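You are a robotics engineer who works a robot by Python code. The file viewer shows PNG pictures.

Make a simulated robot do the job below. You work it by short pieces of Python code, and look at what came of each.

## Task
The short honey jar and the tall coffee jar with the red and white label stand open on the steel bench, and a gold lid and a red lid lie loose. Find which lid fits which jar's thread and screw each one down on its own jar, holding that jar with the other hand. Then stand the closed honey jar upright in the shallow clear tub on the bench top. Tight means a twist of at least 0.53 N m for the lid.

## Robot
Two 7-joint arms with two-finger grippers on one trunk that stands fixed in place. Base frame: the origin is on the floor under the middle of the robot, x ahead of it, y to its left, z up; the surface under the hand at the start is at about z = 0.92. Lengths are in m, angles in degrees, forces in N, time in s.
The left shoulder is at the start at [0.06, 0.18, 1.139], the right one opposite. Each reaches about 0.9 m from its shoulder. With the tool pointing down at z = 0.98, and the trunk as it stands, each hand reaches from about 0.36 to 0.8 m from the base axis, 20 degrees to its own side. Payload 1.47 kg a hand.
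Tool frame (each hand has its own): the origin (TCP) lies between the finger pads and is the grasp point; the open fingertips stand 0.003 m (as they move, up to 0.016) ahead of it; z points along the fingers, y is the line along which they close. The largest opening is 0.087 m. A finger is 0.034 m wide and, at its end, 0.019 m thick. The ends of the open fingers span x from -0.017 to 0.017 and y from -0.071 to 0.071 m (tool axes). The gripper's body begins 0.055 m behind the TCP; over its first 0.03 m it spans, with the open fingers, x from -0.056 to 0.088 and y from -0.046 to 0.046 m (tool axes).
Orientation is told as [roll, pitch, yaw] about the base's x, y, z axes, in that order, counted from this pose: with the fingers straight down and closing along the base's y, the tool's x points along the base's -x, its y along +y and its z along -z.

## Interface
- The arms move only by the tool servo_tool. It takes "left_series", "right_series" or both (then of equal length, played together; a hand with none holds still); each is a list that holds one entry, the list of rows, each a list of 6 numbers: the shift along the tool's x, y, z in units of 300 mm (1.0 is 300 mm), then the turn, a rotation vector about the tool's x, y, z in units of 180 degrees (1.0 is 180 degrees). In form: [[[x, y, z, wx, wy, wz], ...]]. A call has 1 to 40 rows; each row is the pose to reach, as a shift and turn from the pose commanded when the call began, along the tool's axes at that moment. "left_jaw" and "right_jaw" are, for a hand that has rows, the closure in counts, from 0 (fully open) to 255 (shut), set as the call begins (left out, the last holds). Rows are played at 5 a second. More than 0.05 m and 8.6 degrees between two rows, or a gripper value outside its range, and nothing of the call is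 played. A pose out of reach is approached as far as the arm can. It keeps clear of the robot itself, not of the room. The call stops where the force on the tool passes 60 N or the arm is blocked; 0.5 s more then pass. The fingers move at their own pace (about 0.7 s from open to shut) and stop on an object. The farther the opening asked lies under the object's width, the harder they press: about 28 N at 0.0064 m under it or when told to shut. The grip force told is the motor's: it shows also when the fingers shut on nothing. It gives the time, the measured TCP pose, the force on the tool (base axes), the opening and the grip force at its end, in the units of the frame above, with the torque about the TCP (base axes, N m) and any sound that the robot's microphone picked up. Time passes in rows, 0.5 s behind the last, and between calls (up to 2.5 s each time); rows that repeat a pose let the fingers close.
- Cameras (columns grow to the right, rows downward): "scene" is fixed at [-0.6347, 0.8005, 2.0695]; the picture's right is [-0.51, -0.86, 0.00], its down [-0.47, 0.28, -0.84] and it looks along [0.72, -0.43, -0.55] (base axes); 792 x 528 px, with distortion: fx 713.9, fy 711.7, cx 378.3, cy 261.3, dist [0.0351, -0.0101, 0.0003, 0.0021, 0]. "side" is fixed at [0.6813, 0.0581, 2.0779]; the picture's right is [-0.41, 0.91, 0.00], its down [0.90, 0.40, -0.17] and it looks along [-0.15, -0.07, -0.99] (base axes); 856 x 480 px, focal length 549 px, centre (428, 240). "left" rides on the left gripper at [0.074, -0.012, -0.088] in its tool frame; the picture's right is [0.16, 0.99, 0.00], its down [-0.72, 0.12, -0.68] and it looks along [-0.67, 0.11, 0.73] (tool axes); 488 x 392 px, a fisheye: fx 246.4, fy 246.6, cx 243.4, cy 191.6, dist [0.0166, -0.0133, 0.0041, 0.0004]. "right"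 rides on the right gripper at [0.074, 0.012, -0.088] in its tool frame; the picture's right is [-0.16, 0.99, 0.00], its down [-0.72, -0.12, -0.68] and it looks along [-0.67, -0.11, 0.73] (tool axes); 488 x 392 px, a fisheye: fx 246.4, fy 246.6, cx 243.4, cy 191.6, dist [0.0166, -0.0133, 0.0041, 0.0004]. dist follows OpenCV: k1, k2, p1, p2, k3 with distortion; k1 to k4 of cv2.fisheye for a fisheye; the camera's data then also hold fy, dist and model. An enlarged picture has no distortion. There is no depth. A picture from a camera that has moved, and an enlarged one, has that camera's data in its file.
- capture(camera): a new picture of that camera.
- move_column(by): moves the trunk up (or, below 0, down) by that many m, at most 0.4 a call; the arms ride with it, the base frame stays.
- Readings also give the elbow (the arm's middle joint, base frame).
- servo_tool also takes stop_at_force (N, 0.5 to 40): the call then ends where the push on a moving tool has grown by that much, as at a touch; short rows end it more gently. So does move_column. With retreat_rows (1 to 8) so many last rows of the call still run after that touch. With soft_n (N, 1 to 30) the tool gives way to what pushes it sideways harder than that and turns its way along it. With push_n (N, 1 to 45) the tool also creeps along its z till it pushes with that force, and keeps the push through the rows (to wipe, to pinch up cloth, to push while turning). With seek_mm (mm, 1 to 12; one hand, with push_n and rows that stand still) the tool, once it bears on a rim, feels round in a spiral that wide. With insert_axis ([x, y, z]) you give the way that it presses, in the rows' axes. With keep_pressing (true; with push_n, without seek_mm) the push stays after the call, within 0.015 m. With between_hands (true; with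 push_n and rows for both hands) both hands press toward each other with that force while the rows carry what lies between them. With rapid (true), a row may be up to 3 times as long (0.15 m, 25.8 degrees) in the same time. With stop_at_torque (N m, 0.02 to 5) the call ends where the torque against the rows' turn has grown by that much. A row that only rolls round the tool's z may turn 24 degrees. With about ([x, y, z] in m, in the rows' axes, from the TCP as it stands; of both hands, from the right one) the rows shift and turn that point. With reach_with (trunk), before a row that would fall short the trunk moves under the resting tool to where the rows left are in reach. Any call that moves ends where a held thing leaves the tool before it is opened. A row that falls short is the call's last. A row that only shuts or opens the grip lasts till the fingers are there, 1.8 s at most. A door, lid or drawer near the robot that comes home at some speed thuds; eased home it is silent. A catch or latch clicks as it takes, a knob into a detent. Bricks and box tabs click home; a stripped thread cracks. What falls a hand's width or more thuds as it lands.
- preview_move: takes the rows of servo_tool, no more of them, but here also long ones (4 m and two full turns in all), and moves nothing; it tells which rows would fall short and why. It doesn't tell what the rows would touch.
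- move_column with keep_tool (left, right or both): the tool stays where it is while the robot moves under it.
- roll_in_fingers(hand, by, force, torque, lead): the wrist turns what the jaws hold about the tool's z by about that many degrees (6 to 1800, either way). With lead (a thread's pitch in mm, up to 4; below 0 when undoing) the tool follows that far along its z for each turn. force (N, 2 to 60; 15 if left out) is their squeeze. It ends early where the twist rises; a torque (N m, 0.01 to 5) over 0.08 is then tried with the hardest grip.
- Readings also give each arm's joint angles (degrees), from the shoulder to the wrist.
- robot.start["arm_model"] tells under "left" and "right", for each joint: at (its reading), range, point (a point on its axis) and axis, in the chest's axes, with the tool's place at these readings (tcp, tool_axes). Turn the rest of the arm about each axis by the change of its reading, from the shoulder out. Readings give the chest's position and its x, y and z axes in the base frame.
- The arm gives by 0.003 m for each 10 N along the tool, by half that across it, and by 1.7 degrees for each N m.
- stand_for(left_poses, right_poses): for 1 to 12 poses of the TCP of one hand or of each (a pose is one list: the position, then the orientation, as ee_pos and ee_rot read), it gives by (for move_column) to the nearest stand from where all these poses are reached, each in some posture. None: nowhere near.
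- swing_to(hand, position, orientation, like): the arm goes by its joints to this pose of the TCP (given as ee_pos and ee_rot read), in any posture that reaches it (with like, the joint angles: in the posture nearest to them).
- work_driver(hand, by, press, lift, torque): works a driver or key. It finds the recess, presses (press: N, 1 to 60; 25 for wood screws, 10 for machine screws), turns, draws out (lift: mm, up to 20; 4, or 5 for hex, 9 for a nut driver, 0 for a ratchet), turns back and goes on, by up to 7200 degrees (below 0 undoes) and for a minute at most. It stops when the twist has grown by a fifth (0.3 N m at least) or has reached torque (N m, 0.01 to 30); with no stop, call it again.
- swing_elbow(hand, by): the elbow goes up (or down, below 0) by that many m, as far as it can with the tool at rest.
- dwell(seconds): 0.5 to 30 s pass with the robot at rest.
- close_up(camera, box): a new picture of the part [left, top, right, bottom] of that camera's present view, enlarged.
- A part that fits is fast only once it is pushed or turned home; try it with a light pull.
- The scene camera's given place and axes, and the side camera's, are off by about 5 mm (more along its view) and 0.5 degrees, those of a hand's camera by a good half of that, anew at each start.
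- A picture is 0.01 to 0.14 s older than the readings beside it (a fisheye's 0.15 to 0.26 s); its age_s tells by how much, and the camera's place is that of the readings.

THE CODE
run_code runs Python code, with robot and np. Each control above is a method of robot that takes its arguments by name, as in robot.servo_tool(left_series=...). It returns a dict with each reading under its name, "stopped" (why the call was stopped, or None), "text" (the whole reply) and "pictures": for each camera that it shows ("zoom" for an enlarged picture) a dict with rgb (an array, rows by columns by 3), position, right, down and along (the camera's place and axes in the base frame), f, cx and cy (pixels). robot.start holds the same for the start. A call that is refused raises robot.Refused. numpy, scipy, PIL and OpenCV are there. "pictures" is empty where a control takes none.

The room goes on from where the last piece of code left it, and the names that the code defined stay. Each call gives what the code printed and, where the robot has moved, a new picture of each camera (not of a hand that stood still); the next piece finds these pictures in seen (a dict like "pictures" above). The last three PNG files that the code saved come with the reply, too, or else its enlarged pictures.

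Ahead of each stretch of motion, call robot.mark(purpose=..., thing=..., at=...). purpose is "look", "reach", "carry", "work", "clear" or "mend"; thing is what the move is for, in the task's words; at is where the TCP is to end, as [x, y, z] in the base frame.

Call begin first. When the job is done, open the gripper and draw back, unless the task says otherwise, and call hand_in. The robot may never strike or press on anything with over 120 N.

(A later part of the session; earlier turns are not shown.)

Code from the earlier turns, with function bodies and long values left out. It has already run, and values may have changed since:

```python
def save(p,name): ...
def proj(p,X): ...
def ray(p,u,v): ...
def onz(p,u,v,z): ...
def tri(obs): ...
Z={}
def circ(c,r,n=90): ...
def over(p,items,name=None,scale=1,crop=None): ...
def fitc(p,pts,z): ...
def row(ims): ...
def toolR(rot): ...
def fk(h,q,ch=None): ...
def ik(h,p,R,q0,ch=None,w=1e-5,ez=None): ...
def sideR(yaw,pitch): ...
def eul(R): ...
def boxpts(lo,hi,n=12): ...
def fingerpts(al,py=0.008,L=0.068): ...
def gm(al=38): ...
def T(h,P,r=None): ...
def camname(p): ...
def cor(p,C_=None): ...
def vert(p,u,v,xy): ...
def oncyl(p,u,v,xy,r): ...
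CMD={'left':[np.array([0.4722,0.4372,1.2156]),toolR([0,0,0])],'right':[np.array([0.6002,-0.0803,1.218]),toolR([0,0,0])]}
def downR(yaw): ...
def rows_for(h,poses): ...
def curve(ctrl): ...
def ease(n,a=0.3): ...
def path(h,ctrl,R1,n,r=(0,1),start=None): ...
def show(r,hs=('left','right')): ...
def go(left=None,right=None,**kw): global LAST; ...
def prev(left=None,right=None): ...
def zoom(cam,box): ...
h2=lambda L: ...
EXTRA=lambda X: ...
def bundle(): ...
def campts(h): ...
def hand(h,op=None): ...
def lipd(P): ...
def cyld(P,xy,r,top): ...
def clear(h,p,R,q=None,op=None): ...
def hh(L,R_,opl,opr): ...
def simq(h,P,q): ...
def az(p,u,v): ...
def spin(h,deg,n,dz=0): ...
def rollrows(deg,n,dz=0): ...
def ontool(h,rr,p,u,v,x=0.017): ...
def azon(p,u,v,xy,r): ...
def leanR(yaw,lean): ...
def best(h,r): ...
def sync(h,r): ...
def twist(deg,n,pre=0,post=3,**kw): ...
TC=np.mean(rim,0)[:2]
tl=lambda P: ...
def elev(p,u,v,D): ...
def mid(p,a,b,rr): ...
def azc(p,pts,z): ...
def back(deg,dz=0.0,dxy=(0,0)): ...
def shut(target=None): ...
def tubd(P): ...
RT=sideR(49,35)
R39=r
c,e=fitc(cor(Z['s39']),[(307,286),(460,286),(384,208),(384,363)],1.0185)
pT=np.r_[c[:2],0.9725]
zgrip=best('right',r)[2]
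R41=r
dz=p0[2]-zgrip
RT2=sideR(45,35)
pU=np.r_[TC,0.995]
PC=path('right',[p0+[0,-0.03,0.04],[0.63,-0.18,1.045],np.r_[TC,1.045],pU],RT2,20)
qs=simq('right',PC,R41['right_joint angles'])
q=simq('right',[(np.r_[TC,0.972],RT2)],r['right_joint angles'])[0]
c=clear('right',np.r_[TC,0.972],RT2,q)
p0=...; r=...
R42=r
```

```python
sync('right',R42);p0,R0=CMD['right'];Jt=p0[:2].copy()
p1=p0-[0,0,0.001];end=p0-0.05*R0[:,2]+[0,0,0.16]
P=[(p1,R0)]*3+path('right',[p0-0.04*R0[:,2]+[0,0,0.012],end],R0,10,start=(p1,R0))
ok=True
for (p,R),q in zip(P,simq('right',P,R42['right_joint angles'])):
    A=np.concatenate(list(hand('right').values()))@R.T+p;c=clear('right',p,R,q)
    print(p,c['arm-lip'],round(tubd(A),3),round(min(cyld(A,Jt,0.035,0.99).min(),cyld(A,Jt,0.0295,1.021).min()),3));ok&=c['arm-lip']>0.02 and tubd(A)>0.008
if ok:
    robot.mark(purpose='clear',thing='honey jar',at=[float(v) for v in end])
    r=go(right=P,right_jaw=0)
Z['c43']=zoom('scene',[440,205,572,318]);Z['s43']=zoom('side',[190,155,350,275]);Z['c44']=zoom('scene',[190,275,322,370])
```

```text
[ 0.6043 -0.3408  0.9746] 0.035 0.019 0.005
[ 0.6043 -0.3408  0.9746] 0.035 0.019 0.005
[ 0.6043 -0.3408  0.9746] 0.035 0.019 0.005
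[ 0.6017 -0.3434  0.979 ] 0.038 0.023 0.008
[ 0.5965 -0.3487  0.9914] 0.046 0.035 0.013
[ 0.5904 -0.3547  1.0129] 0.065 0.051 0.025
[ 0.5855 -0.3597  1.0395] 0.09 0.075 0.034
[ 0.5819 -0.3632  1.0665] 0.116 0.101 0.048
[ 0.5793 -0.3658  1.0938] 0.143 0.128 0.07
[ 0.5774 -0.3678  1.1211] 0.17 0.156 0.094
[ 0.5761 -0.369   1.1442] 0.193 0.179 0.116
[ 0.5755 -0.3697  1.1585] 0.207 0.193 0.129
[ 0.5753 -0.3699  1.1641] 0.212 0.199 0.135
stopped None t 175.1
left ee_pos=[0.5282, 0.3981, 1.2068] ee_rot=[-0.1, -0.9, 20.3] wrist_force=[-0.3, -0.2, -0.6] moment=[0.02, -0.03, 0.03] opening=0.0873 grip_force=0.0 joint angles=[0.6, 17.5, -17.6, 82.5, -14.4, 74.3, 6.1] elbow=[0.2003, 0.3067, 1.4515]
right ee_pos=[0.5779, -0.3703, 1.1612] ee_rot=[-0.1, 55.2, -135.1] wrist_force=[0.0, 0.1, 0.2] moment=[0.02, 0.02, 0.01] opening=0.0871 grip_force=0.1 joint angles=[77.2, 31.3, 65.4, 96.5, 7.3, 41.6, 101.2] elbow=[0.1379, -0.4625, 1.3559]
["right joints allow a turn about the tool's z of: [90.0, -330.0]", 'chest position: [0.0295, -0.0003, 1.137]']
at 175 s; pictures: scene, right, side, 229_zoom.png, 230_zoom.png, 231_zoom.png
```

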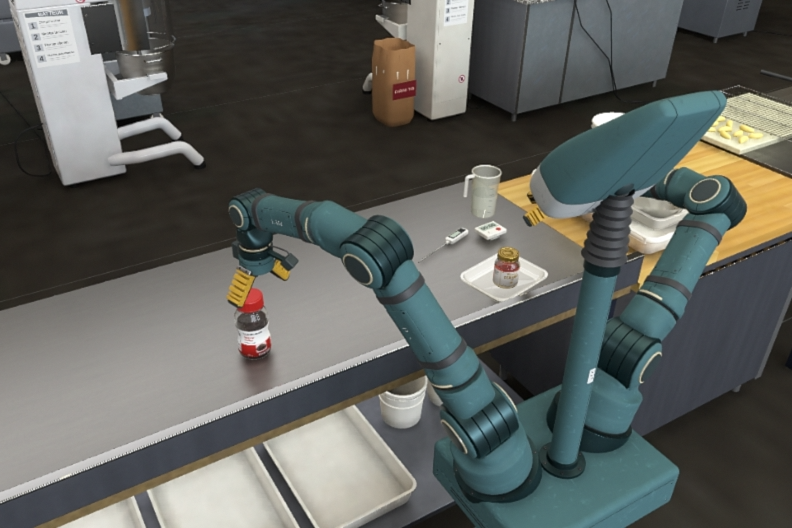

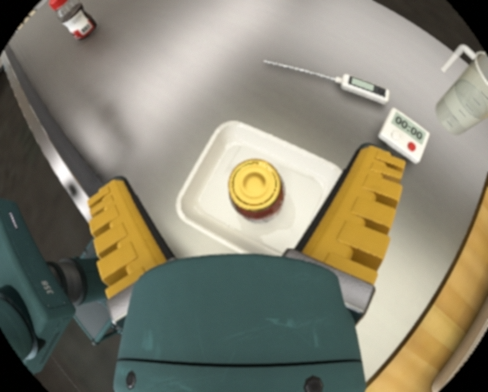

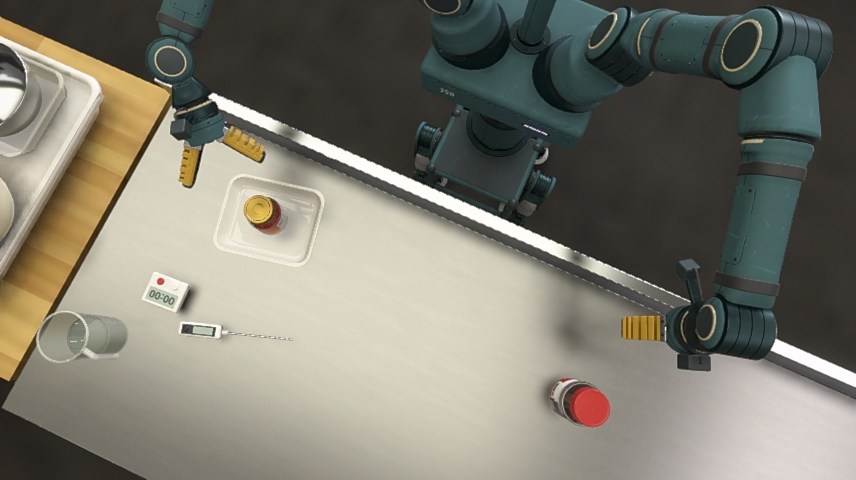

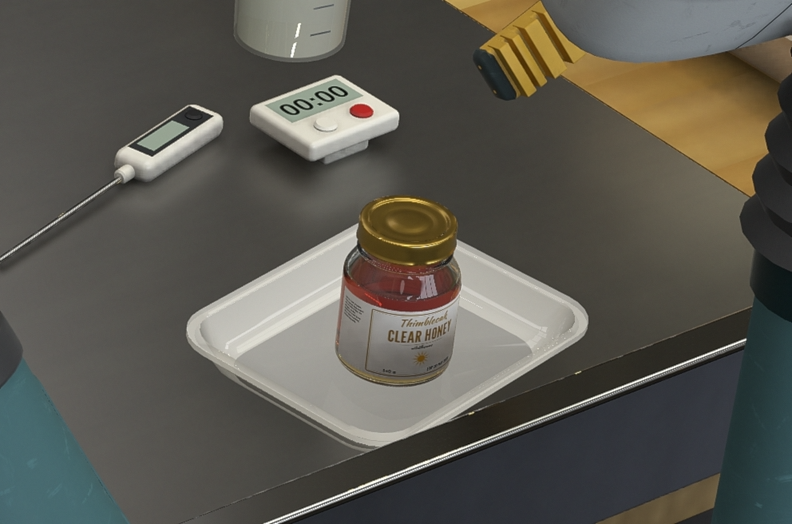

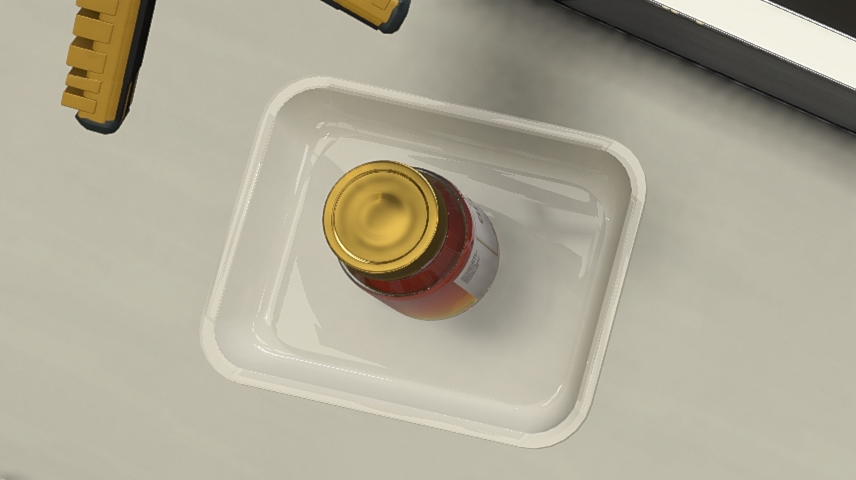

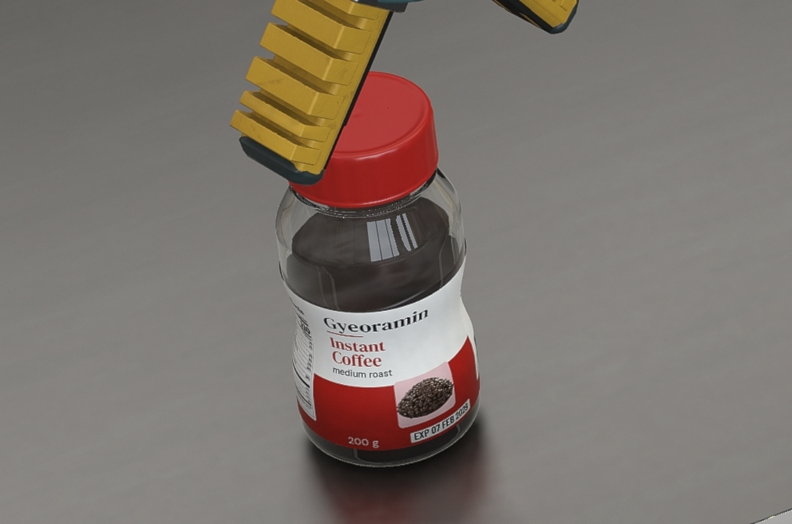

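Request:
hand_in()

```text
Handed in.
```

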